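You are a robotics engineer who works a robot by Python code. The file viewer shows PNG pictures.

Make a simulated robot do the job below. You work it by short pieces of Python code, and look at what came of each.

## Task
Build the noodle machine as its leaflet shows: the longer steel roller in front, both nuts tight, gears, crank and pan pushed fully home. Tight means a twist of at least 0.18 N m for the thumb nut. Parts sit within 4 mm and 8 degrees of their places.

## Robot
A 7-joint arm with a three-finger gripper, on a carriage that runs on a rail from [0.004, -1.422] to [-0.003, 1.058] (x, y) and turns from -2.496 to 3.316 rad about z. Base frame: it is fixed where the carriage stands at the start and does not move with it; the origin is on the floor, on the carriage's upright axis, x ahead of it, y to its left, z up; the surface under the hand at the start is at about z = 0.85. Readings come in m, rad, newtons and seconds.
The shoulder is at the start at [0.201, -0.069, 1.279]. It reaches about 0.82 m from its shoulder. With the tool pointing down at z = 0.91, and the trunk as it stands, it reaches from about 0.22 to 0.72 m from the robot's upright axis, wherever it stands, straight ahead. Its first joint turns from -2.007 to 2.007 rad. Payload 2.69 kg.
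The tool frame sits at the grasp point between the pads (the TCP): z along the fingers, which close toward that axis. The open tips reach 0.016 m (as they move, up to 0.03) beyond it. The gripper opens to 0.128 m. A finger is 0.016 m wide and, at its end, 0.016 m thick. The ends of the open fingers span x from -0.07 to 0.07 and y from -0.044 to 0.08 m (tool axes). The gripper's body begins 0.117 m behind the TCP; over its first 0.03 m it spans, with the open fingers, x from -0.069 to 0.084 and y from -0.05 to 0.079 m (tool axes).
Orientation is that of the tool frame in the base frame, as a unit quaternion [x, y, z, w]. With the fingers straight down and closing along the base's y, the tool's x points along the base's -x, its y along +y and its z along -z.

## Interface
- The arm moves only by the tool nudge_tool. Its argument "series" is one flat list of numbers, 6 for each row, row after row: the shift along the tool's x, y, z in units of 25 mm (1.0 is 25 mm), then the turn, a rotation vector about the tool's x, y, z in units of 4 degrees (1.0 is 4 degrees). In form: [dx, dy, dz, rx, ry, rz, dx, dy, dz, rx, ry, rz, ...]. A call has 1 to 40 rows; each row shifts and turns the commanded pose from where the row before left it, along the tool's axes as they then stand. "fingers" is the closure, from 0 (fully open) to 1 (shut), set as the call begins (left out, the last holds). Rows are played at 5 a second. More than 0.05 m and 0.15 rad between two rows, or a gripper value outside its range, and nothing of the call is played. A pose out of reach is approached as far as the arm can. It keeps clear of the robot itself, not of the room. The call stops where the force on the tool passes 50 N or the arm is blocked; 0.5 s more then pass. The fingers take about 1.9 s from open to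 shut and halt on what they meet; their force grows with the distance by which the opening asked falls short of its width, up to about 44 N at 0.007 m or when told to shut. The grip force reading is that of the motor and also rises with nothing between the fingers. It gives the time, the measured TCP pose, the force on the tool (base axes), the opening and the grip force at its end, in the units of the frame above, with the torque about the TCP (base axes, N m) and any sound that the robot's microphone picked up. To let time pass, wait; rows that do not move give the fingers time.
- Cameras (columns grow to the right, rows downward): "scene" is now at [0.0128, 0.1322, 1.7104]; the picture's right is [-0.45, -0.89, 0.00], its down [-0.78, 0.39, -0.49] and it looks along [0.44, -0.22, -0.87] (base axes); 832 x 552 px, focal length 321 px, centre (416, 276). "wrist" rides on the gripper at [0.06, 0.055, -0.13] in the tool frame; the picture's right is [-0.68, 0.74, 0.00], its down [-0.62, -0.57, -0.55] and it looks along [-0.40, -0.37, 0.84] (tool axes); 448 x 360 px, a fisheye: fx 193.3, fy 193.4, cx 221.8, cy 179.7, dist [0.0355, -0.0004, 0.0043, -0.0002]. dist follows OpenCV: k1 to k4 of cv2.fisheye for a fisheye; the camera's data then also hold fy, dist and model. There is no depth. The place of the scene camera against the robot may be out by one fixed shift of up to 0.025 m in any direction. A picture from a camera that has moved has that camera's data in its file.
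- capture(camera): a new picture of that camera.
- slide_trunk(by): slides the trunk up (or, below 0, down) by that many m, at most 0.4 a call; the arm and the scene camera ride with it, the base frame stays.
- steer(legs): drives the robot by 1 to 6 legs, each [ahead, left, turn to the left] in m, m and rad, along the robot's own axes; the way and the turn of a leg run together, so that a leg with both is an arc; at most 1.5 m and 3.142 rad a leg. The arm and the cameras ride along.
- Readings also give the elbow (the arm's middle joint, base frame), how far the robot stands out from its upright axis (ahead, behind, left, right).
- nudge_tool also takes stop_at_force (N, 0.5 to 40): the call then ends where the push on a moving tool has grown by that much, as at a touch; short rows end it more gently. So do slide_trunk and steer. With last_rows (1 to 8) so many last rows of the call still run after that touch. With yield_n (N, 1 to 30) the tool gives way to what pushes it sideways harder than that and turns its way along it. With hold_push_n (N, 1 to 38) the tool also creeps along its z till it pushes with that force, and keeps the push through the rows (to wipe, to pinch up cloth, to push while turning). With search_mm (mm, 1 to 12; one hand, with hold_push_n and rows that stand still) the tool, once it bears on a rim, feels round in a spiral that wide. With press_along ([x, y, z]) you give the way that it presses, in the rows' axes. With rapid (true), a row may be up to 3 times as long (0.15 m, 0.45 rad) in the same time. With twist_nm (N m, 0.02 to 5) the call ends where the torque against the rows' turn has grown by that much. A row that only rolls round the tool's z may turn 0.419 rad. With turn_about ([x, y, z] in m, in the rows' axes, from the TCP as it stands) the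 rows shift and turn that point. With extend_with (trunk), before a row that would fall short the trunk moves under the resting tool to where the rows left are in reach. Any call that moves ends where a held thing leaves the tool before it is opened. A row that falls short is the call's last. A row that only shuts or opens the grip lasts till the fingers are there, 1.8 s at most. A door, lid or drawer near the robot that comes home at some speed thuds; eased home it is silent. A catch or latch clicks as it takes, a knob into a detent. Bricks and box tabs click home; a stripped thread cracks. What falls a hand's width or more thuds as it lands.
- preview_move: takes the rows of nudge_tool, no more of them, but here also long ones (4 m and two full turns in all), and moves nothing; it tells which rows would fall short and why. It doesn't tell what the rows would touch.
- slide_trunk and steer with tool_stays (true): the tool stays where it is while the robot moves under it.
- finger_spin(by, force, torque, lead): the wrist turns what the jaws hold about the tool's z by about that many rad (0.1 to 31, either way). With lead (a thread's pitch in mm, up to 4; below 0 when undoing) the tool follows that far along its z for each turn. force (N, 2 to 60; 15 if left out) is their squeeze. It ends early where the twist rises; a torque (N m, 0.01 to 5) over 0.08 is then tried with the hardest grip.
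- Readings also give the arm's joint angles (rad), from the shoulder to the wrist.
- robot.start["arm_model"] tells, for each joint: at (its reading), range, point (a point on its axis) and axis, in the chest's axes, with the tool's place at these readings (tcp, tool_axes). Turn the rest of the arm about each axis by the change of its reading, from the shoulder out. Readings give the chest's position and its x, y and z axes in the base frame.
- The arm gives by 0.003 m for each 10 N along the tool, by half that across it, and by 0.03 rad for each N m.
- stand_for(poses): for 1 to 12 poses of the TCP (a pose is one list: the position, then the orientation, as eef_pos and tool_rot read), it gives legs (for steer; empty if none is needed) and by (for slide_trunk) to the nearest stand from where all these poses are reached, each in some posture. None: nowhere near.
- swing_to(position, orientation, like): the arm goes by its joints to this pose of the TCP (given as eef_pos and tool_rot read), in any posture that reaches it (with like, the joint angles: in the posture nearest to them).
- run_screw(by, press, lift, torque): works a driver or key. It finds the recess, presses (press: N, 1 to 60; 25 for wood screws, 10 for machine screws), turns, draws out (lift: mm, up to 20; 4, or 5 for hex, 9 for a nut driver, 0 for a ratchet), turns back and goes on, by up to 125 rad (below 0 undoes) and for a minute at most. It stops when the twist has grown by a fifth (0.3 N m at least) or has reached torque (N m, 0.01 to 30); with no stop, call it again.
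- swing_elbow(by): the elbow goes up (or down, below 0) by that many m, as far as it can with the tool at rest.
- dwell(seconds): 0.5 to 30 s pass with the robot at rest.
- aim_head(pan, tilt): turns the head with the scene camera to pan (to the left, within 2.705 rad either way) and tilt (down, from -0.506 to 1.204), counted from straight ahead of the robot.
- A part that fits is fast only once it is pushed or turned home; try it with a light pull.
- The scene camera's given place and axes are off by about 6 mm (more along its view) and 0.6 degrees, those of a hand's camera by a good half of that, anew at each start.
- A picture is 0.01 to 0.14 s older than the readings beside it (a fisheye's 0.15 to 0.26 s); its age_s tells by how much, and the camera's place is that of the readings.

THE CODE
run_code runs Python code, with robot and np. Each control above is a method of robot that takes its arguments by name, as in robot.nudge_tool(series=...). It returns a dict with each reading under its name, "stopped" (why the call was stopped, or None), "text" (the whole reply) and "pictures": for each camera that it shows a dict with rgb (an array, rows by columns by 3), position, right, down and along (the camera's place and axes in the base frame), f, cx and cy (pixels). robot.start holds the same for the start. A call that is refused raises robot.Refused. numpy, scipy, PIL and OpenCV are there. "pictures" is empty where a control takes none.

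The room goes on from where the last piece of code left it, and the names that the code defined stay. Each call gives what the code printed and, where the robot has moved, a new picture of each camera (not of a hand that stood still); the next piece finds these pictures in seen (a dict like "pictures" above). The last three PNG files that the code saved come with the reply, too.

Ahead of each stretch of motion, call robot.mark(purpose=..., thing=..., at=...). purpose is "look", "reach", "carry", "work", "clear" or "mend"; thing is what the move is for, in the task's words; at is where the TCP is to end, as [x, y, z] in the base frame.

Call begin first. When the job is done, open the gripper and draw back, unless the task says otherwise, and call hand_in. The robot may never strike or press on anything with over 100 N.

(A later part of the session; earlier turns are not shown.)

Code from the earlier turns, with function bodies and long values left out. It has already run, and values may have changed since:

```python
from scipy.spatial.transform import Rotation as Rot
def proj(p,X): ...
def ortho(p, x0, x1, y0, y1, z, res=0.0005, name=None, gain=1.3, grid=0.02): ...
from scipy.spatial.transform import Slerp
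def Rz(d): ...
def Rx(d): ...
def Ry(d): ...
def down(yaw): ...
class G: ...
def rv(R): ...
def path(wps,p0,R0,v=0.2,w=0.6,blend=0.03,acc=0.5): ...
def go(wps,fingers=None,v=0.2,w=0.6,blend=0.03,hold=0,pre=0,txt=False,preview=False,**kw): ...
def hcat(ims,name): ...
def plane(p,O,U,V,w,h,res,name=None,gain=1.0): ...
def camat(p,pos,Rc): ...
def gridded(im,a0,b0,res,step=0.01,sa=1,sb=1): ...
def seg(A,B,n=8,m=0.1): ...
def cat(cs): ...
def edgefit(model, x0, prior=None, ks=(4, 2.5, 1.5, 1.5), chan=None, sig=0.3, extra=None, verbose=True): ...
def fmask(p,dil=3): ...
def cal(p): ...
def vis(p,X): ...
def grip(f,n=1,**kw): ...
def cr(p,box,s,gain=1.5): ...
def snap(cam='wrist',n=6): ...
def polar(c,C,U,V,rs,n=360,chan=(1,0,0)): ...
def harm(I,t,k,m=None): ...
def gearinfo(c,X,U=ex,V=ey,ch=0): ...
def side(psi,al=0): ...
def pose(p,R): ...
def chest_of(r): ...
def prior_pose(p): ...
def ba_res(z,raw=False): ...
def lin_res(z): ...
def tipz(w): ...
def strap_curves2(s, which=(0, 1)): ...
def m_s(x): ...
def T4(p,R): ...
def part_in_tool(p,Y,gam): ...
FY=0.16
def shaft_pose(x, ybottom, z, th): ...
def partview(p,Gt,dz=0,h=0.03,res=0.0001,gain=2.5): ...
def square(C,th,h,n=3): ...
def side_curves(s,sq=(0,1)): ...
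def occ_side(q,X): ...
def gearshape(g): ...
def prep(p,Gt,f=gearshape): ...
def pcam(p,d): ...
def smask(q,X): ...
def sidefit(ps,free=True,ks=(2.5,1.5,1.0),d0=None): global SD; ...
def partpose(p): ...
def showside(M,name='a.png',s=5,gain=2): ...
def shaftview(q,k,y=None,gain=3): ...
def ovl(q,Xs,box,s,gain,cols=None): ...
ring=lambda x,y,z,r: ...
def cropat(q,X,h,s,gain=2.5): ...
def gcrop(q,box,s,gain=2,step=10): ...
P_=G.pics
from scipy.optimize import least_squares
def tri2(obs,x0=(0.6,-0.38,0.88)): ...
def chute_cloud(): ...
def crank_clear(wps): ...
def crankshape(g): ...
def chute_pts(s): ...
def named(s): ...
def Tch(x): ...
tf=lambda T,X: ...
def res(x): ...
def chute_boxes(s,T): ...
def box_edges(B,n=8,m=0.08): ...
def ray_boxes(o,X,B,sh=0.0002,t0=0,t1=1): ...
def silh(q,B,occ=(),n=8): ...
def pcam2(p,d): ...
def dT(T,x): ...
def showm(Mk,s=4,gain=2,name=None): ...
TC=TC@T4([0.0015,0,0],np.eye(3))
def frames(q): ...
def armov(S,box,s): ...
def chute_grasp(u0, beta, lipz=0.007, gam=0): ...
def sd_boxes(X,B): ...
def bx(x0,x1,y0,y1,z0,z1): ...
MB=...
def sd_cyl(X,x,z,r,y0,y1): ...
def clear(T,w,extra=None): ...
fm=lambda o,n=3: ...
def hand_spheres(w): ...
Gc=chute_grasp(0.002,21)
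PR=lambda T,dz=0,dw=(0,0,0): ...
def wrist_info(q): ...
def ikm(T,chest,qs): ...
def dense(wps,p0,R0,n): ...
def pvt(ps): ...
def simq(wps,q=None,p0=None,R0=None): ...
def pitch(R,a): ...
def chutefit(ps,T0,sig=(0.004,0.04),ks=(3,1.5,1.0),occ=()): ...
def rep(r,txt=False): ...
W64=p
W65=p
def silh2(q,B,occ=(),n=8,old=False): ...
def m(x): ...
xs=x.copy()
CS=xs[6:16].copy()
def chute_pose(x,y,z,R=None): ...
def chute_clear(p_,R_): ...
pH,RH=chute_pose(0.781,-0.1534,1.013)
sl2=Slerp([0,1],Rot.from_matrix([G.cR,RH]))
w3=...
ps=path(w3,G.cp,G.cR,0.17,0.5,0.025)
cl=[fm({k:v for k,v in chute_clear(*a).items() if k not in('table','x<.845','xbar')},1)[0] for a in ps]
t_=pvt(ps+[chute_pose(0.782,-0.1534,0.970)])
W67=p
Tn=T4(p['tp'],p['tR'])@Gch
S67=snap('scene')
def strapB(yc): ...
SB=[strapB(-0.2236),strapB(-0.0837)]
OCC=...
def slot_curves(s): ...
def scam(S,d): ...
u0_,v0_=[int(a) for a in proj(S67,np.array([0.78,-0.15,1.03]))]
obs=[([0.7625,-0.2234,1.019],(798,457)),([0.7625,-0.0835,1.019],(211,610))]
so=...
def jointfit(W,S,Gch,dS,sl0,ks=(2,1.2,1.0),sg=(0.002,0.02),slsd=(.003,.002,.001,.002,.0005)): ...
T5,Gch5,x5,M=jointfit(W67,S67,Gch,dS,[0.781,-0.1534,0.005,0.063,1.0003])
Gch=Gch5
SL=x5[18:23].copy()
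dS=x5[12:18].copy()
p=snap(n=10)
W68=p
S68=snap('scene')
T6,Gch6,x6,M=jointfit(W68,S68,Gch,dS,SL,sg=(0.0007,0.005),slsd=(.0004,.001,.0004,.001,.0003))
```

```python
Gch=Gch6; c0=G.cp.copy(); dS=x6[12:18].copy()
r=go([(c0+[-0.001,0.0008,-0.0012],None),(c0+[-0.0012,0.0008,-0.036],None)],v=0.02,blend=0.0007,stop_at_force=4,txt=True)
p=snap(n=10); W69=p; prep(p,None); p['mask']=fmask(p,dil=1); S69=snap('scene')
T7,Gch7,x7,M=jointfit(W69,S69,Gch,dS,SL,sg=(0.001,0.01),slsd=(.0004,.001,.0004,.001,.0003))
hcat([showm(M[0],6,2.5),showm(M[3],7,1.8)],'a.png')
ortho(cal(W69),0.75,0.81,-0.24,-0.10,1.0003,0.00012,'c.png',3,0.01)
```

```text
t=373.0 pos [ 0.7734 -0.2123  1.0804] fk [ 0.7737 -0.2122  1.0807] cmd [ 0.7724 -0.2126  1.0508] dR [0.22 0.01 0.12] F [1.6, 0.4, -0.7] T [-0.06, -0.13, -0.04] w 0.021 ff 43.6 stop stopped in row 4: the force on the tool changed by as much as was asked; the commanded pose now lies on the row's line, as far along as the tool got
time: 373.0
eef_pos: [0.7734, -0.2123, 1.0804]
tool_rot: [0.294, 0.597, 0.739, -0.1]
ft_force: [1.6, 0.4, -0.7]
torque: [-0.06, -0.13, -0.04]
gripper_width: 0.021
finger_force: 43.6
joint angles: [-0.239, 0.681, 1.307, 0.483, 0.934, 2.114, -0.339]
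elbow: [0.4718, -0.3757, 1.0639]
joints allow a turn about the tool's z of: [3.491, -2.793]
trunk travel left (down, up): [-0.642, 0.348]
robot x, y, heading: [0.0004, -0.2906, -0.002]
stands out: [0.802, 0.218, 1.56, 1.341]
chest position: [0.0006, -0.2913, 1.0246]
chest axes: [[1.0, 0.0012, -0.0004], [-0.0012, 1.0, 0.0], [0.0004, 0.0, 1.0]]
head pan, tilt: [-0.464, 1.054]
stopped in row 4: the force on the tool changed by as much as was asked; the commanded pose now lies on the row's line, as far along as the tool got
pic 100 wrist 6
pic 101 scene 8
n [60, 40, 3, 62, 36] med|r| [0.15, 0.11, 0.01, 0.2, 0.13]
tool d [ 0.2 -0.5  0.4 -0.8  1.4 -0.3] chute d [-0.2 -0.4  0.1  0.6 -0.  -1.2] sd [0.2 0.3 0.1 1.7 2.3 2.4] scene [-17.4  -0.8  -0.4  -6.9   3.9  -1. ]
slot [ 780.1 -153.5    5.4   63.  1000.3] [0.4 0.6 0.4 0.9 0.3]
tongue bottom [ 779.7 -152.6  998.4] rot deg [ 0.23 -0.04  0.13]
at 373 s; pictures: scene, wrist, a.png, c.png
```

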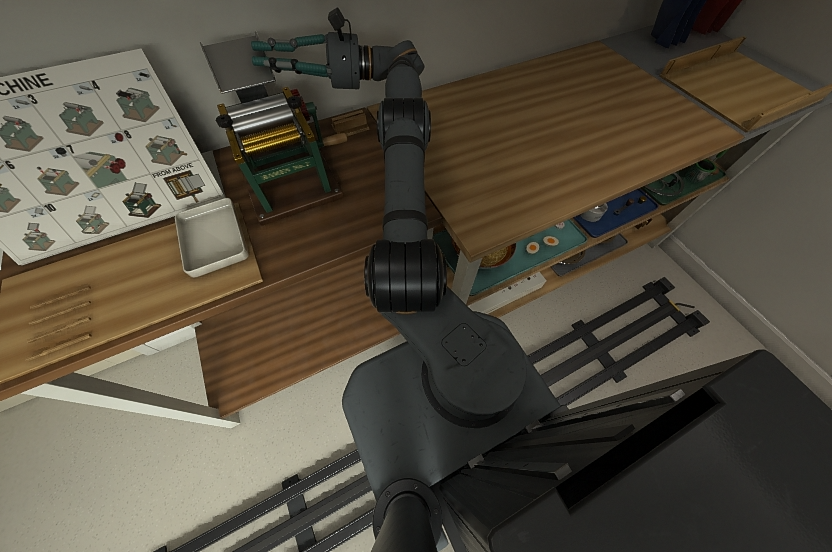

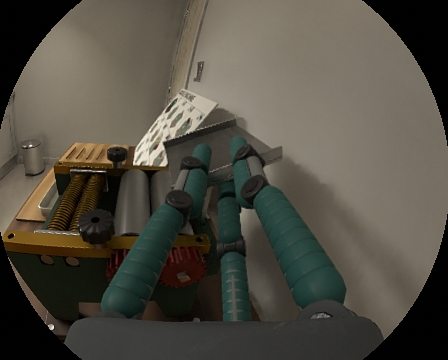

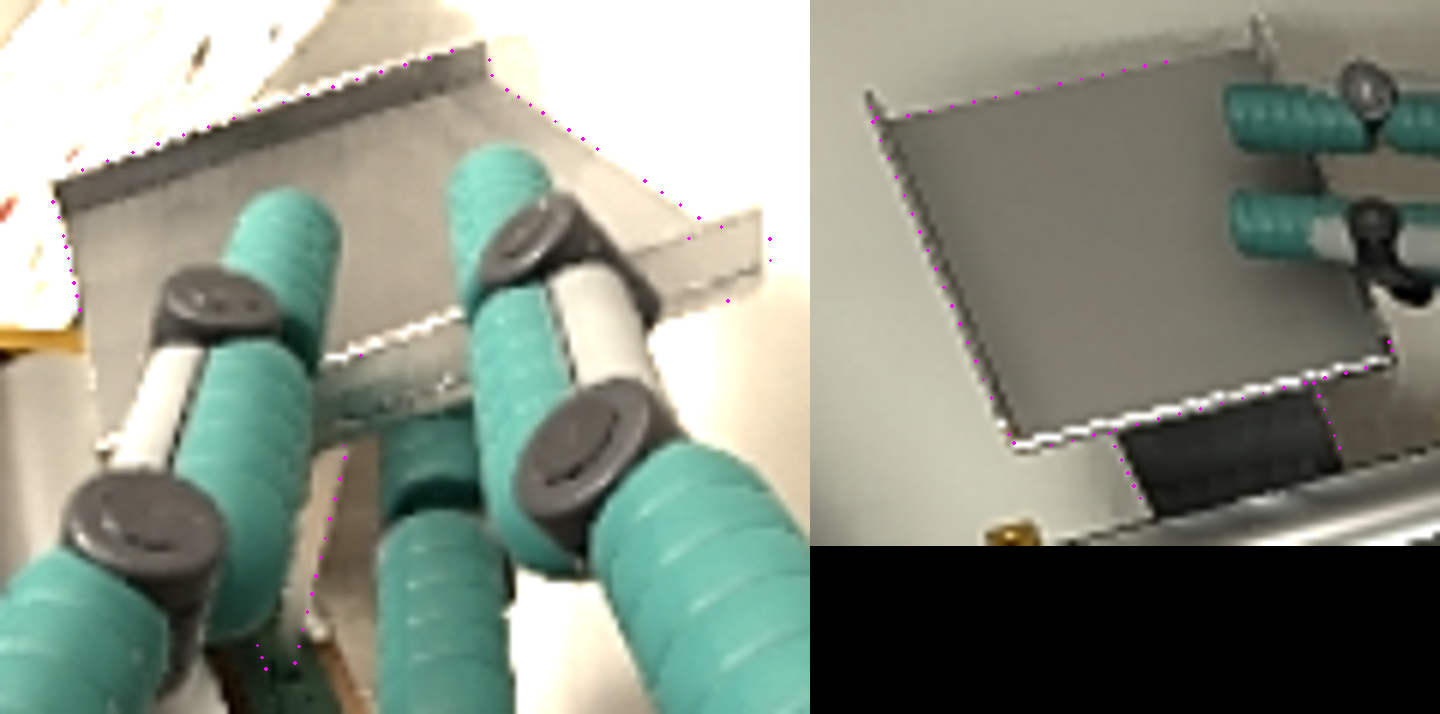

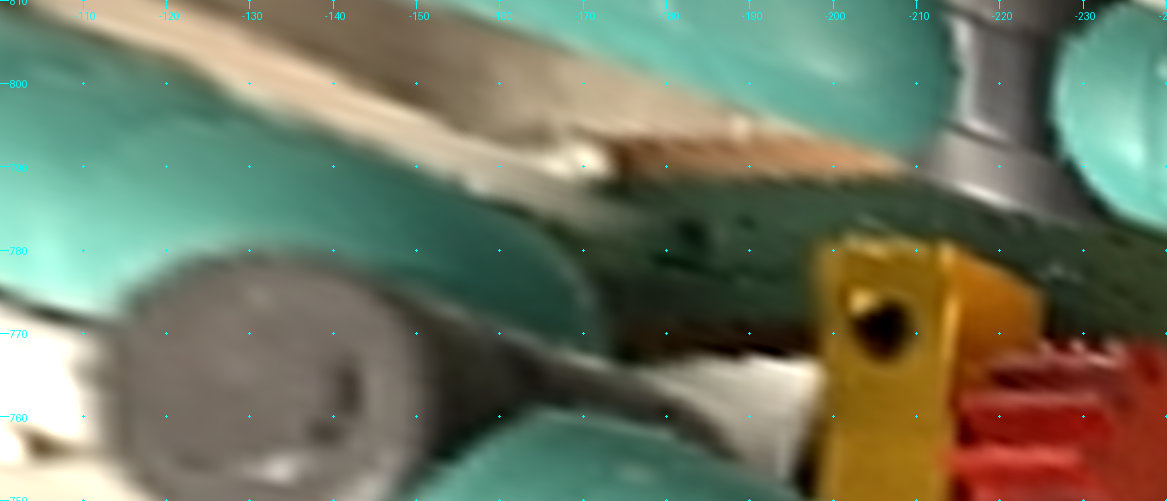

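```python
c0=G.cp.copy()
r=go([(c0+[0.0006,-0.0005,-0.0005],None),(c0+[0.0006,-0.0005,-0.031],None)],v=0.018,blend=0.0004,stop_at_force=6,txt=True)
p=snap(n=10); W70=p; prep(p,None); p['mask']=fmask(p,dil=1); S70=snap('scene')
T8,Gch8,x8,M=jointfit(W70,S70,Gch,dS,SL,sg=(0.001,0.01),slsd=(.0004,.001,.0004,.001,.0003))
hcat([showm(M[0],6,2.5),showm(M[3],7,1.8)],'a.png')
```

```text
t=375.4 pos [ 0.7744 -0.2147  1.0581] fk [ 0.7752 -0.2139  1.0564] cmd [ 0.774  -0.2128  1.0494] dR [0.38 0.23 0.02] F [-0.7, -0.2, -0.1] T [-0.05, -0.03, -0.06] w 0.021 ff 44.0 stop stopped in row 9: the force on the tool changed by as much as was asked; the commanded pose now lies on the row's line, as far along as the tool got
time: 375.4
eef_pos: [0.7744, -0.2147, 1.0581]
tool_rot: [0.296, 0.596, 0.74, -0.101]
ft_force: [-0.7, -0.2, -0.1]
torque: [-0.05, -0.03, -0.06]
gripper_width: 0.021
finger_force: 44.0
joint angles: [-0.223, 0.663, 1.354, 0.482, 0.925, 2.117, -0.384]
elbow: [0.4729, -0.378, 1.0542]
joints allow a turn about the tool's z of: [3.491, -2.793]
trunk travel left (down, up): [-0.642, 0.348]
robot x, y, heading: [0.0004, -0.2906, -0.002]
stands out: [0.803, 0.219, 1.56, 1.341]
chest position: [0.0001, -0.2912, 1.0245]
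chest axes: [[1.0, 0.0012, 0.0001], [-0.0012, 1.0, -0.0002], [-0.0001, 0.0002, 1.0]]
head pan, tilt: [-0.464, 1.054]
stopped in row 9: the force on the tool changed by as much as was asked; the commanded pose now lies on the row's line, as far along as the tool got
pic 102 wrist 7
pic 103 scene 8
n [55, 40, 0, 52, 34] med|r| [0.21, 0.18, None, 0.1, 0.08]
tool d [-0.8 -0.3  0.8  0.3  1.5 -2.1] chute d [-0.1 -0.4 -0.  -0.2 -2.6 -3. ] sd [0.2 0.4 0.1 1.8 2.4 2.6] scene [-17.5   0.7  -0.6  -8.4   3.5  -2.5]
slot [ 780.1 -153.6    5.4   63.1 1000.3] [0.4 1.  0.4 1.  0.3]
tongue bottom [ 779.9 -154.3  975. ] rot deg [ 0.35 -0.02 -0.06]
at 375 s; pictures: scene, wrist, a.png
```

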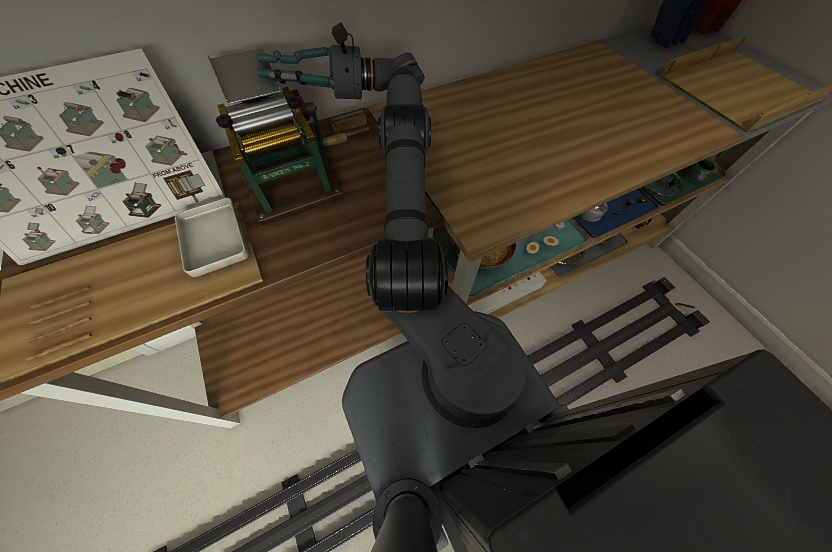

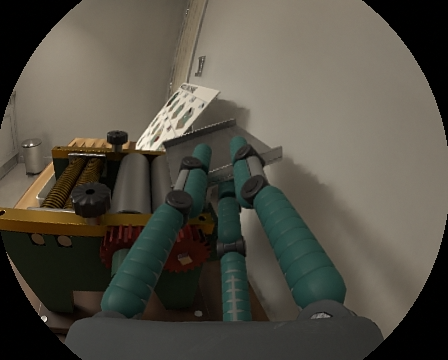

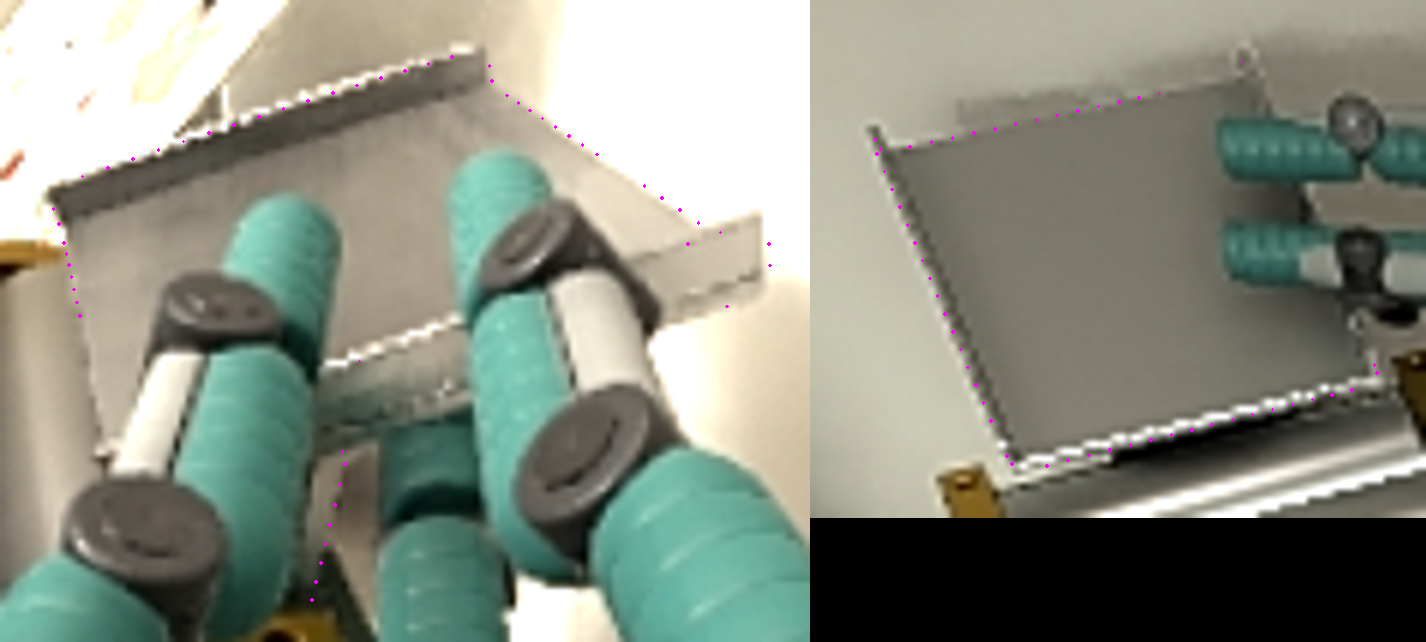

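```python
Gch=Gch8; TMf=T8.copy()
for i,q in enumerate(G.pics):
    if q['cam']=='wrist':
        try:
            c=cal(q); print(i,c['position'].round(2),proj(c,np.array([0.68,-0.153,0.88])).round(0),proj(c,np.array([0.568,0.04,0.88])).round(0),end=' | ')
        except Exception as e: print(i,'err')
hcat([cropat(P_[i],[0.63,-0.153,0.9],70,4,2.5) for i in (81,83,93)],'a.png')
hcat([cropat(S70,[0.66,-0.153,0.92],65,6,2.2),cr(S70,(0,150,260,290),3,1.3)],'b.png')
hcat([cropat(P_[i],[0.68,-0.153,0.92],55,7,2.2) for i in (1,4)],'c.png')
```

```text
0 [ 0.39 -0.15  1.41] [287. 144.] [319.  75.] | 2 [ 0.57 -0.26  1.22] [251. 146.] [353. 137.] | 3 [ 0.59 -0.12  1.21] [181. 105.] [308. 103.] | 5 [0.55 0.16 1.11] [12. 67.] [127.  31.] | 7 [0.49 0.28 1.09] [-37.  16.] [40. -1.] | 8 [0.49 0.28 1.03] [-70.  15.] [  2. -11.] | 9 [ 0.63 -0.21  1.12] [314.  51.] [436. 144.] | 10 [ 0.63 -0.21  1.12] [314.  51.] [436. 145.] | 12 [ 0.63 -0.21  1.13] [311.  58.] [430. 149.] | 13 [ 0.63 -0.21  1.13] [311.  60.] [429. 150.] | 14 [ 0.63 -0.21  1.1 ] [310.  68.] [434. 163.] | 15 [ 0.62 -0.21  1.1 ] [311.  69.] [435. 165.] | 16 [0.42 0.28 1.07] [-50.  54.] [12. 50.] | 18 [0.42 0.28 1.03] [-74.  58.] [-19.  54.] | 19 [ 0.55 -0.21  1.08] [323.  54.] [444. 175.] | 20 [ 0.55 -0.21  1.06] [314.  66.] [441. 192.] | 21 [ 0.55 -0.21  1.05] [314.  69.] [441. 197.] | 22 [ 0.55 -0.21  1.05] [312.  71.] [440. 200.] | 23 [0.57 0.27 1.06] [-38.  -5.] [ 58. -46.] | 25 [0.56 0.13 0.87] [-189.   62.] [-245. -100.] | 26 [0.56 0.29 1.02] [-71.  -8.] [ 14. -63.] | 27 [0.56 0.3  1.02] [-70.  -7.] [ 12. -60.] | 28 [ 0.59 -0.21  1.18] [208. 130.] [321. 167.] | 29 [ 0.6  -0.21  1.15] [205. 136.] [327. 175.] | 30 [ 0.6  -0.21  1.21] [208. 124.] [314. 159.] | 31 [0.47 0.23 1.05] [136. 285.] [151. 224.] | 32 [0.48 0.22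 1.02] [132. 300.] [143. 243.] | 33 [ 0.62 -0.18  1.2 ] [257.  84.] [303. -37.] | 34 [ 0.62 -0.18  1.19] [259.  84.] [305. -37.] | 35 [ 0.62 -0.18  1.18] [260.  86.] [308. -40.] | 36 [ 0.62 -0.18  1.17] [261.  87.] [311. -44.] | 37 [0.49 0.18 1.06] [168. 283.] [183. 206.] | 38 [0.48 0.18 1.02] [167. 302.] [181. 233.] | 39 [ 0.74 -0.13  1.2 ] [258.  84.] [217. 192.] | 40 [ 0.74 -0.13  1.2 ] [255.  84.] [214. 193.] | 41 [ 0.74 -0.13  1.18] [257.  86.] [213. 199.] | 42 [ 0.73 -0.13  1.18] [256.  85.] [214. 199.] | 43 [ 0.73 -0.13  1.18] [257.  85.] [214. 199.] | 44 [ 0.74 -0.13  1.17] [258.  85.] [214. 202.] | 45 [0.42 0.13 1.07] [301. 273.] [311. 188.] | 47 [0.42 0.14 1.03] [305. 291.] [324. 211.] | 48 [ 0.67 -0.16  1.21] [219.  70.] [278. 170.] | 49 [ 0.67 -0.16  1.2 ] [218.  72.] [279. 173.] | 50 [ 0.67 -0.16  1.19] [219.  73.] [281. 177.] | 51 [ 0.75 -0.12  1.19] [261.  94.] [200. 194.] | 52 [ 0.75 -0.12  1.19] [261.  94.] [200. 193.] | 53 [ 0.62 -0.03  1.18] [195. 145.] [228.   9.] | 54 [0.36 0.05 1.06] [256. 281.] [322. 199.] | 55 [0.37 0.04 1.03] [259. 298.] [337. 217.] | 56 [ 0.68 -0.3   1.21] [222. 149.] [270. 220.] | 57 [ 0.68 -0.3   1.2 ] [223. 152.] [272. 224.] | 58 [ 0.68 -0.3   1.19] [223. 154.] [271. 228.] | 59 [ 0.64 -0.16  1.19] [249.  79.] [256. -57.] | 60 [ 0.44 -0.25  1.09] [197. 226.] [320. 221.] | 61 [ 0.44 -0.25  1.01] [196. 269.] [341. 258.] | 62 [ 0.45 -0.25  1.01] [197. 268.] [342. 256.] | 63 [ 0.72 -0.47  0.93] [243.  17.] [280.  26.] | 64 [ 0.65 -0.42  1.01] [131.  89.] [155.  26.] | 65 [ 0.66 -0.4   1.01] [126.  92.] [152.  25.] | 67 [ 0.66 -0.41  1.01] [126.  92.] [152.  26.] | 68 [ 0.66 -0.4   1.01] [126.  93.] [151.  26.] | 69 [ 0.66 -0.39  1.01] [120.  96.] [148.  26.] | 70 [ 0.66 -0.39  1.01] [120.  95.] [147.  25.] | 71 [ 0.66 -0.39  1.01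] [121.  96.] [148.  26.] | 72 [ 0.66 -0.39  1.01] [120.  96.] [147.  25.] | 73 [ 0.37 -0.11  1.07] [271. 262.] [377. 177.] | 74 [ 0.37 -0.12  1.01] [277. 290.] [401. 202.] | 75 [ 0.37 -0.12  1.01] [277. 290.] [402. 202.] | 76 [ 0.68 -0.45  1.07] [191. 177.] [162. 128.] | 77 [ 0.68 -0.44  1.07] [190. 181.] [161. 131.] | 78 [ 0.68 -0.39  1.08] [186. 196.] [155. 137.] | 79 [ 0.68 -0.39  1.07] [186. 196.] [156. 136.] | 81 [ 0.4  -0.25  1.06] [348. 226.] [441. 126.] | 82 [ 0.4  -0.24  1.01] [365. 250.] [471. 139.] | 83 [ 0.4  -0.25  1.01] [365. 249.] [472. 139.] | 84 [ 0.68 -0.44  1.08] [186. 177.] [158. 125.] | 85 [ 0.68 -0.43  1.07] [187. 178.] [159. 125.] | 86 [ 0.68 -0.41  1.07] [184. 188.] [155. 129.] | 87 [ 0.65 -0.41  1.05] [156. 167.] [145.  97.] | 89 [ 0.55 -0.46  1.03] [153. 192.] [ 96. 147.] | 91 [ 0.55 -0.47  1.03] [152. 191.] [ 95. 146.] | 92 [ 0.39 -0.38  0.99] [123. 264.] [ 97. 367.] | 93 [ 0.39 -0.38  0.98] [121. 263.] [ 95. 367.] | 94 [ 0.43 -0.4   0.97] [115. 280.] [ 89. 382.] | 95 [ 0.43 -0.4   0.97] [114. 279.] [ 88. 382.] | 96 [ 0.71 -0.34  1.16] [124. 275.] [ 82. 202.] | 98 [ 0.71 -0.34  1.15] [121. 271.] [ 79. 198.] | 100 [ 0.71 -0.34  1.14] [122. 269.] [ 79. 196.] | 102 [ 0.71 -0.34  1.12] [120. 260.] [ 78. 187.] |
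at 375 s; pictures: a.png, b.png, c.png
```

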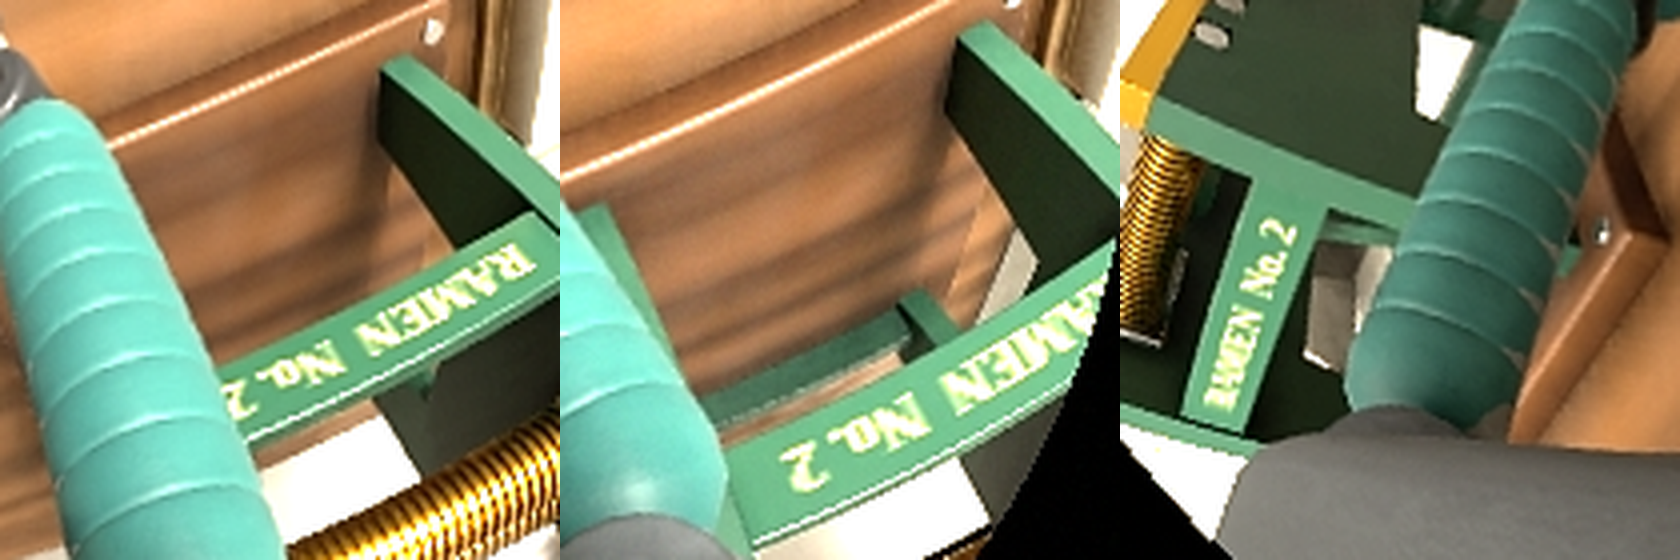

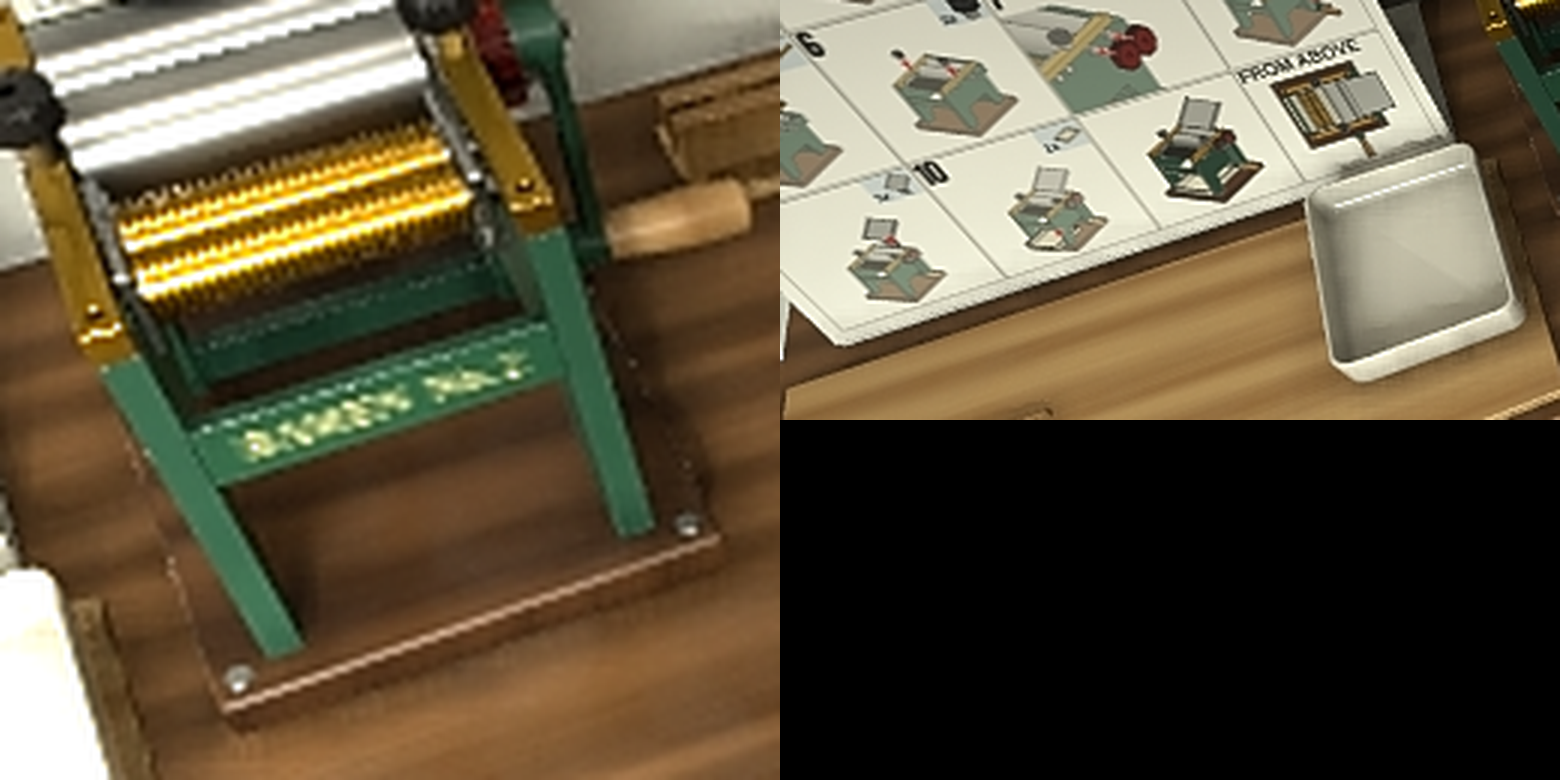

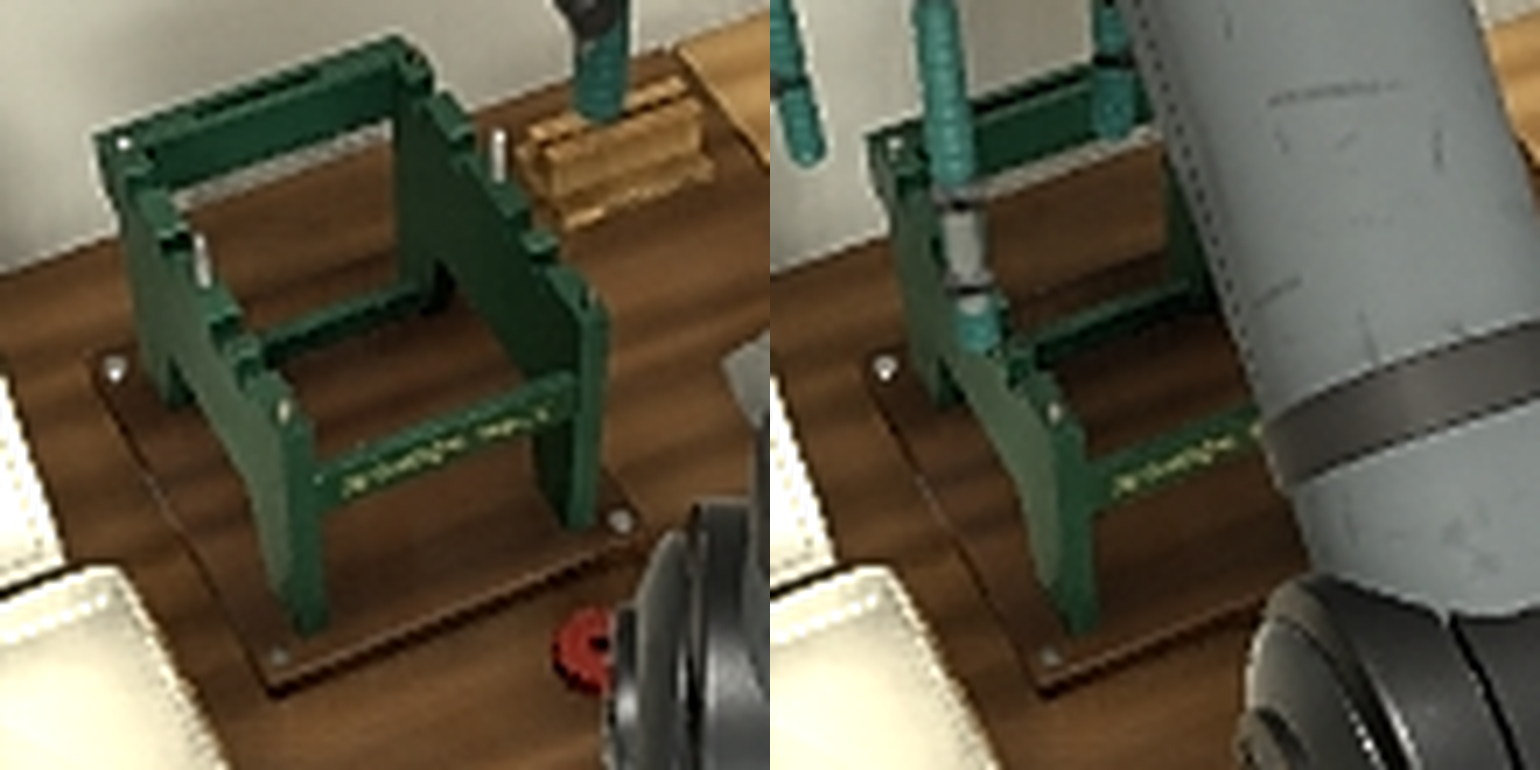

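```python
def frontv(c,y0,y1,z0,z1,x,res,gain=2.5): return gridded(plane(c,(x,y1,z1),(0,-1,0),(0,0,-1),y1-y0,z1-z0,res,None,gain),y1,z1,res,0.01,-1,-1)
cS=scam(S70,x8[12:18])
hcat([frontv(c,-0.25,-0.06,0.84,1.0,0.5832,0.00037) for c in (cal(P_[83]),cal(P_[61]),cS)],'a.png')
hcat([ortho(c,0.55,0.80,-0.26,-0.05,0.864,0.0004,None,2.5,0.02) for c in (cal(P_[83]),cal(P_[2]),cS)],'b.png')
hcat([ortho(c,0.46,0.68,-0.04,0.125,0.884,0.00033,None,1.3,0.02) for c in (cal(P_[54]),cal(P_[74]),cS)],'c.png')
```

```text
at 375 s; pictures: a.png, b.png, c.png
```

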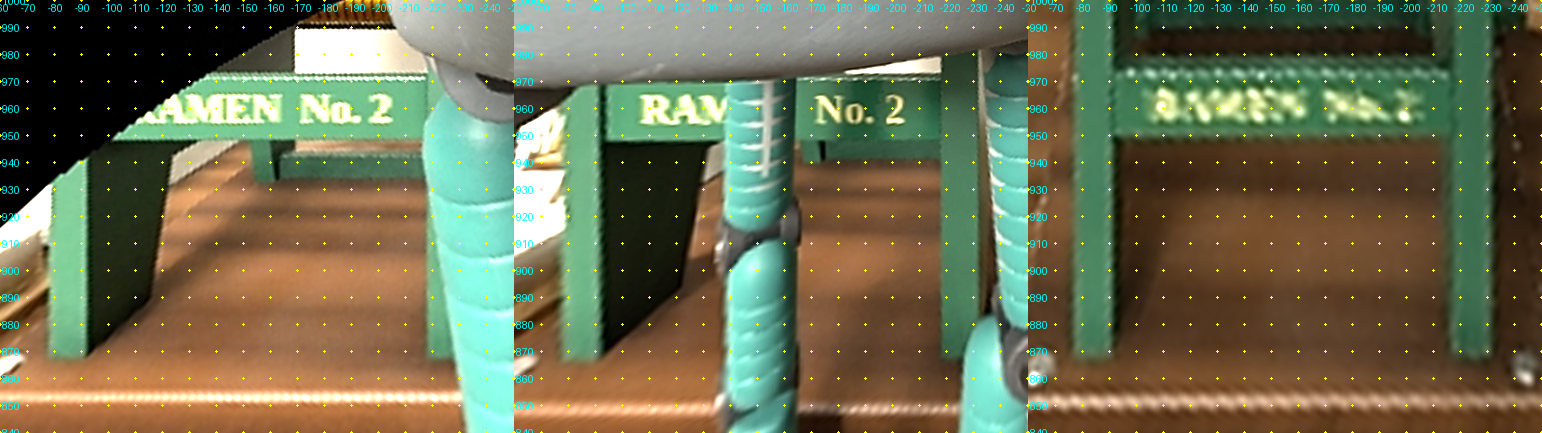

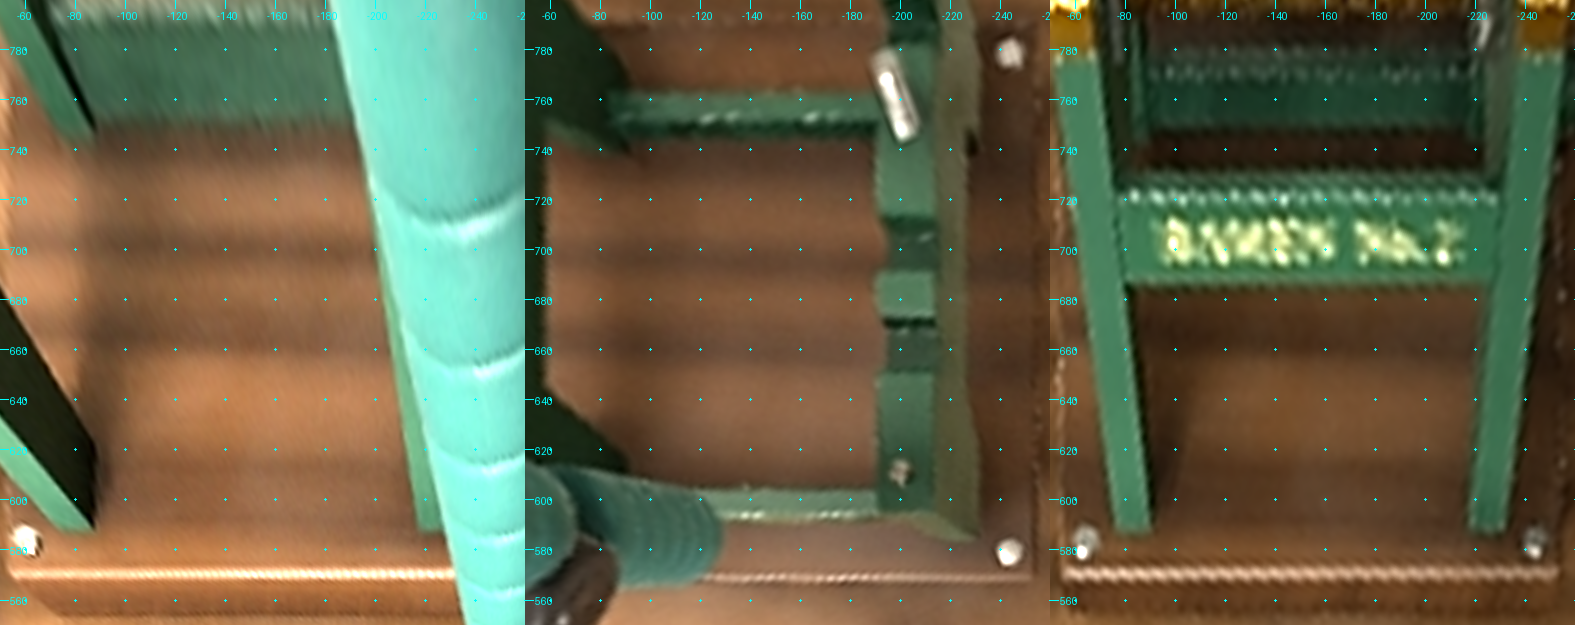

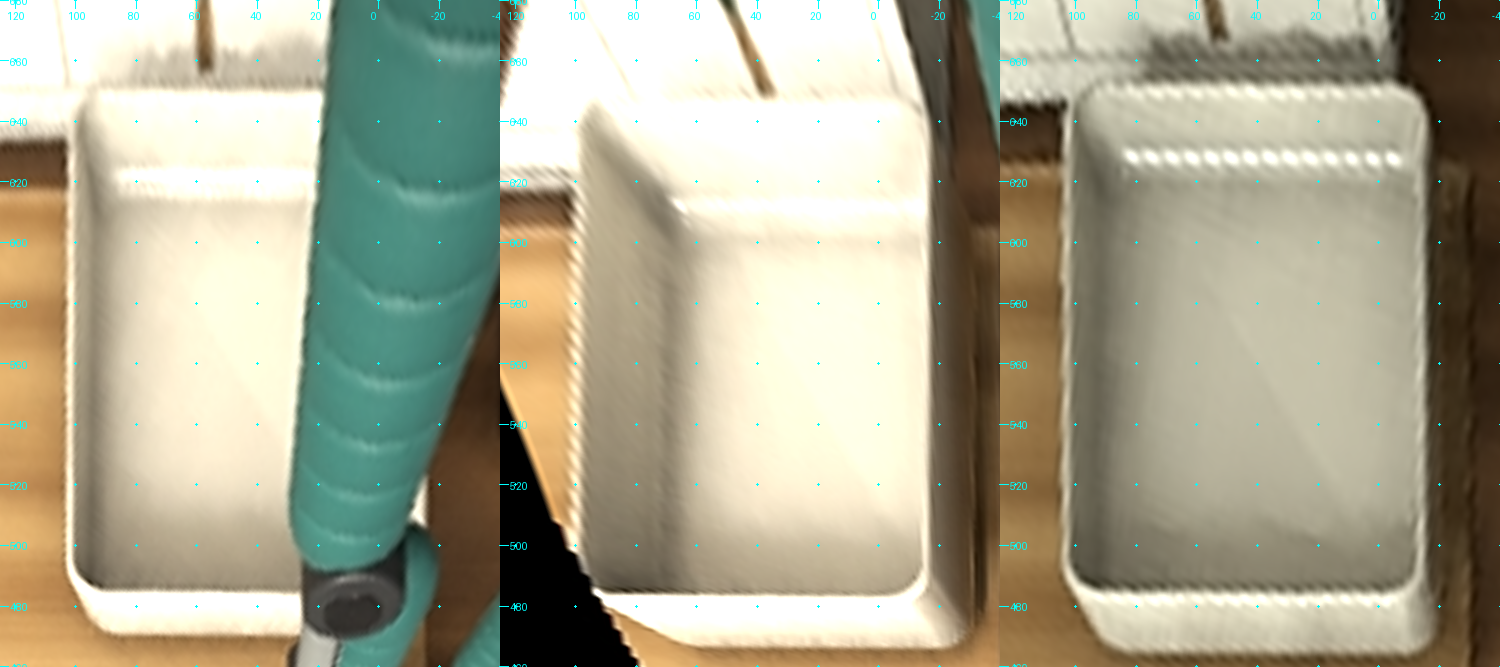

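```python
G.cp,G.cR=W70['tp'].copy(),W70['tR'].copy()
MB['fbar']=bx(.584,.593,-.2166,-.0907,.949,.973); MB['base']=bx(.567,.79,-.253,-.055,.849,.867)
a_=np.arctan2(0.26,0.159); MB['leaflet']=(np.array([0.7645,0.217,0.98]),Ry(-np.degrees(a_)),np.array([0.153,0.215,0.003]))
CBm=chute_boxes(CS,TMf); Rp=down(30); sl=Slerp([0,1],Rot.from_matrix([G.cR,Rp]))
print('open',[fm(clear(T4(G.cp,G.cR),w,CBm)) for w in (0.03,0.034)])
w4=[(G.cp+[-0.003,-0.048,0.001],G.cR),([0.66,-0.28,1.11],sl(0.35).as_matrix()),([0.51,-0.12,1.07],sl(0.85).as_matrix()),([0.4805,0.043,0.945],Rp)]
ps=path(w4,G.cp,G.cR,0.2,0.6,0.015)
for a in path(w4,G.cp,G.cR,0.1,0.3,0.015)[::2]: print(a[0].round(3),fm(clear(T4(*a),0.032,CBm),3))
print(pvt(ps)); print(simq(w4)[1:3])
```

```text
open [[('chute', 2.5), ('wallR', 4.8), ('gear', 11.6)], [('chute', 4.3), ('wallR', 4.8), ('gear', 11.3)]]
[ 0.773 -0.225  1.058] [('chute', 3.5), ('wallR', 7.8), ('gear', 14.3)]
[ 0.769 -0.26   1.059] [('chute', 17.0), ('wallR', 20.0), ('gear', 25.0)]
[ 0.752 -0.266  1.067] [('gear', 23.2), ('wallR', 23.3), ('chute', 27.3)]
[ 0.734 -0.268  1.075] [('gear', 24.8), ('nutR', 26.4), ('wallR', 31.2)]
[ 0.716 -0.271  1.084] [('nutR', 24.1), ('gear', 32.6), ('wallR', 39.3)]
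[ 0.699 -0.274  1.092] [('nutR', 26.5), ('gear', 40.4), ('wallR', 47.5)]
[ 0.681 -0.277  1.1  ] [('nutR', 27.6), ('gear', 47.8), ('crank', 54.8)]
[ 0.663 -0.279  1.108] [('nutR', 35.2), ('gear', 58.5), ('crank', 62.9)]
[ 0.646 -0.265  1.106] [('nutR', 27.4), ('wallR', 56.1), ('gear', 60.2)]
[ 0.629 -0.247  1.102] [('nutR', 24.1), ('wallR', 47.9), ('rollers', 49.5)]
[ 0.612 -0.229  1.097] [('nutR', 30.9), ('rollers', 41.9), ('wallR', 42.8)]
[ 0.595 -0.21   1.093] [('rollers', 37.0), ('wallR', 40.7), ('nutR', 43.2)]
[ 0.578 -0.192  1.088] [('rollers', 34.6), ('wallR', 44.6), ('nutR', 58.3)]
[ 0.561 -0.174  1.084] [('rollers', 38.7), ('wallR', 53.5), ('nutR', 72.7)]
[ 0.544 -0.156  1.079] [('rollers', 47.9), ('wallL', 63.0), ('wallR', 67.9)]
[ 0.527 -0.138  1.075] [('wallL', 54.7), ('rollers', 60.1), ('fbar', 74.8)]
[ 0.511 -0.119  1.068] [('wallL', 52.7), ('rollers', 72.4), ('fbar', 77.7)]
[ 0.504 -0.089  1.046] [('wallL', 48.6), ('fbar', 66.4), ('rollers', 73.5)]
[ 0.499 -0.058  1.022] [('wallL', 47.1), ('fbar', 67.4), ('rollers', 75.7)]
[ 0.493 -0.027  0.999] [('wallL', 63.3), ('fbar', 80.6), ('rollers', 93.5)]
[0.488 0.004 0.975] [('wallL', 87.9), ('table', 92.3), ('fbar', 102.6)]
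[0.482 0.035 0.951] [('table', 69.1), ('wallL', 110.8), ('base', 116.2)]
would fall short: row 8 (row 8: the arm is stretched; short by 0.018 m and 0.122 rad; another posture of the arm reaches the last pose; with extend_with the robot looks for a place from which the rows are in reach)
(np.float64(0.004467291345761465), array([1.1381, 0.9091, 1.1579, 0.    , 1.8543, 0.0012, 2.1235]))
at 375 s; pictures: scene, wrist
```

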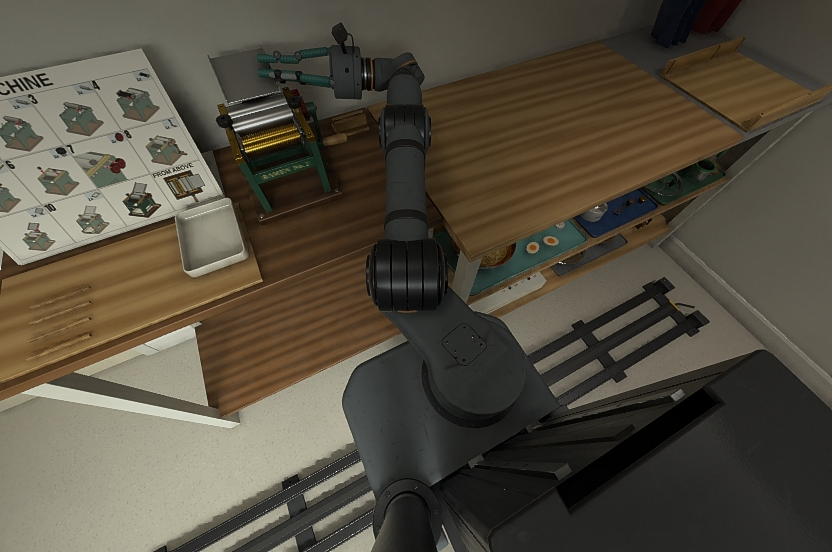

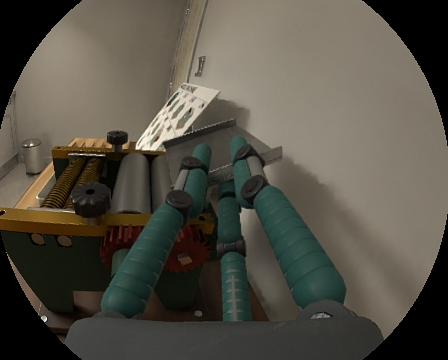

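```python
for f2,f3,z3 in ((0.08,0.6,1.05),(0.12,0.65,1.03),(0.15,0.7,1.04)):
    w4=[(G.cp+[-0.005,-0.046,0.001],G.cR),([0.69,-0.29,1.08],sl(f2).as_matrix()),([0.515,-0.24,z3],sl(f3).as_matrix()),([0.4805,0.043,0.945],Rp)]
    ps=path(w4,G.cp,G.cR,0.2,0.6,0.03)
    print([fm(clear(T4(*a),0.032,CBm),1)[0] for a in ps]); print(pvt(ps)); print(simq(w4)[1:3])
```

```text
[('chute', 3.3), ('chute', 9.7), ('gear', 19.5), ('nutR', 24.1), ('nutR', 20.4), ('nutR', 15.0), ('nutR', 10.0), ('nutR', 14.1), ('wallR', 21.2), ('wallR', 15.7), ('wallR', 10.3), ('wallR', 10.8), ('wallR', 24.5), ('wallR', 38.5), ('wallR', 37.1), ('wallR', 46.8), ('fbar', 54.7), ('wallL', 45.6), ('wallL', 44.3), ('wallL', 58.1), ('table', 75.0), ('table', 66.3), ('table', 63.4)]
every row is in reach
(np.float64(0.0006198931032993119), array([0.4122, 0.9655, 0.8817, 0.2794, 1.9523, 0.    , 1.4456]))
[('chute', 3.3), ('chute', 9.7), ('gear', 19.1), ('nutR', 22.6), ('nutR', 20.4), ('nutR', 15.1), ('nutR', 10.8), ('nutR', 14.1), ('wallR', 16.3), ('wallR', 10.4), ('wallR', 5.6), ('wallR', 6.7), ('wallR', 21.1), ('wallR', 30.4), ('wallR', 31.4), ('wallR', 40.7), ('fbar', 50.9), ('wallL', 45.7), ('wallL', 43.2), ('wallL', 57.4), ('table', 72.9), ('table', 65.8), ('table', 63.4)]
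every row is in reach
(np.float64(8.957687935875007e-05), array([0.4014, 0.938 , 0.9014, 0.2141, 1.9523, 0.    , 1.4629]))
[('chute', 3.3), ('chute', 11.3), ('gear', 19.0), ('nutR', 20.2), ('nutR', 22.7), ('nutR', 17.3), ('nutR', 12.7), ('nutR', 12.3), ('wallR', 21.0), ('wallR', 15.2), ('wallR', 9.7), ('wallR', 5.8), ('wallR', 16.7), ('wallR', 32.2), ('wallR', 34.3), ('wallR', 41.0), ('fbar', 52.4), ('wallL', 46.7), ('wallL', 44.0), ('wallL', 56.8), ('table', 75.0), ('table', 66.3), ('table', 63.4)]
every row is in reach
(np.float64(0.00011482347734334882), array([0.4495, 1.0237, 0.8388, 0.1918, 1.9531, 0.    , 1.4781]))
at 375 s; pictures: scene, wrist
```

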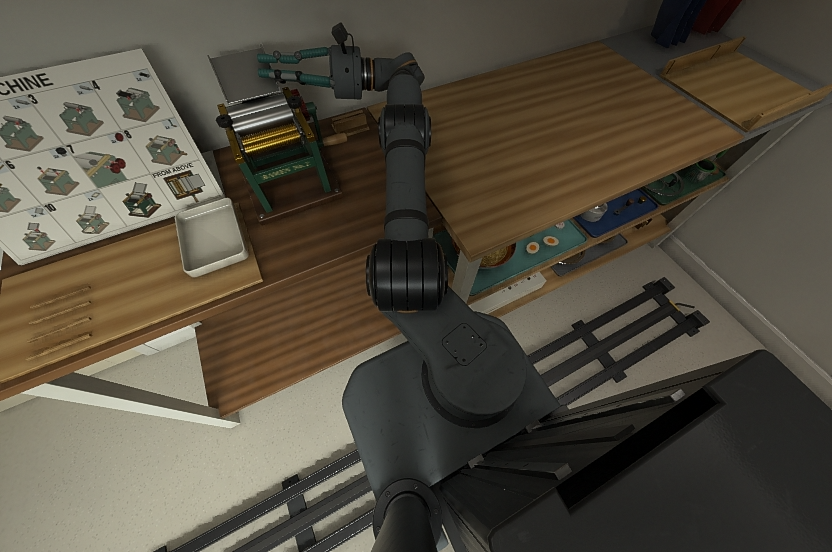

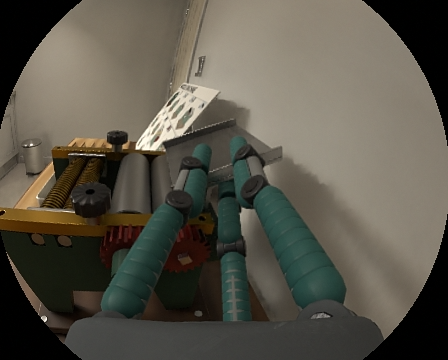

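```python
w4=[(G.cp+[-0.005,-0.046,0.001],G.cR),([0.695,-0.305,1.08],Rz(-14)@sl(0.1).as_matrix()),([0.505,-0.275,1.06],Rz(-10)@sl(0.65).as_matrix()),([0.4805,0.043,0.945],Rp)]
ps=path(w4,G.cp,G.cR,0.2,0.6,0.03)
cl=[fm(clear(T4(*a),0.033,CBm),1)[0] for a in ps]; print(cl); t_=pvt(ps); print(t_); s_=simq(w4); print(s_[1:3])
print([fm(clear(T4(*a),0.033,CBm),1)[0] for a in path(w4,G.cp,G.cR,0.03,0.09,0.03)[:12]])
assert 'every row is in reach' in t_ and min(c[1] for c in cl[2:])>17 and s_[2].min()>0.1
robot.mark(purpose='clear',thing='chute',at=[0.695,-0.305,1.08])
grip(1-0.034/0.128)
p=snap(n=10); W71=p; prep(p,None); p['mask']=fmask(p,dil=1); S71=snap('scene')
T9,G9,x9,M=jointfit(W71,S71,Gch,dS,SL,sg=(0.002,0.06),ks=(3,2,1.2,1),slsd=(.0004,.001,.0004,.001,.0003))
hcat([showm(M[0],6,2.5),showm(M[3],7,1.8)],'a.png')
CBm=chute_boxes(CS,T9); print([fm(clear(T4(a[0]-G.cp+W71['tp'],a[1]),G.r['gripper_width'],CBm),1)[0] for a in path(w4,G.cp,G.cR,0.03,0.09,0.03)[:12]])
```

```text
[('chute', 3.8), ('chute', 11.5), ('gear', 21.8), ('nutR', 29.1), ('nutR', 33.9), ('nutR', 30.5), ('nutR', 35.3), ('nutR', 35.0), ('nutR', 42.5), ('wallR', 42.0), ('wallR', 42.3), ('wallR', 41.3), ('wallR', 47.0), ('wallR', 56.7), ('wallR', 54.2), ('wallR', 48.6), ('wallR', 52.2), ('fbar', 60.5), ('wallL', 53.6), ('wallL', 50.6), ('wallL', 60.0), ('table', 75.6), ('table', 66.4), ('table', 63.4)]
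every row is in reach
(np.float64(7.018332048692232e-05), array([0.2312, 0.6666, 0.9463, 0.4141, 1.953 , 0.0036, 1.4099]))
[('chute', 3.9), ('chute', 3.7), ('chute', 3.5), ('chute', 4.7), ('chute', 5.7), ('chute', 8.7), ('chute', 12.7), ('chute', 17.0), ('wallR', 18.4), ('wallR', 20.1), ('gear', 21.7), ('gear', 21.4)]
Traceback (most recent call last):
  File "code142", line 5, in <module>
    assert 'every row is in reach' in t_ and min(c[1] for c in cl[2:])>17 and s_[2].min()>0.1
           ^^^^^^^^^^^^^^^^^^^^^^^^^^^^^^^^^^^^^^^^^^^^^^^^^^^^^^^^^^^^^^^^^^^^^^^^^^^^^^^^^^
AssertionError
at 375 s; pictures: scene, wrist
```

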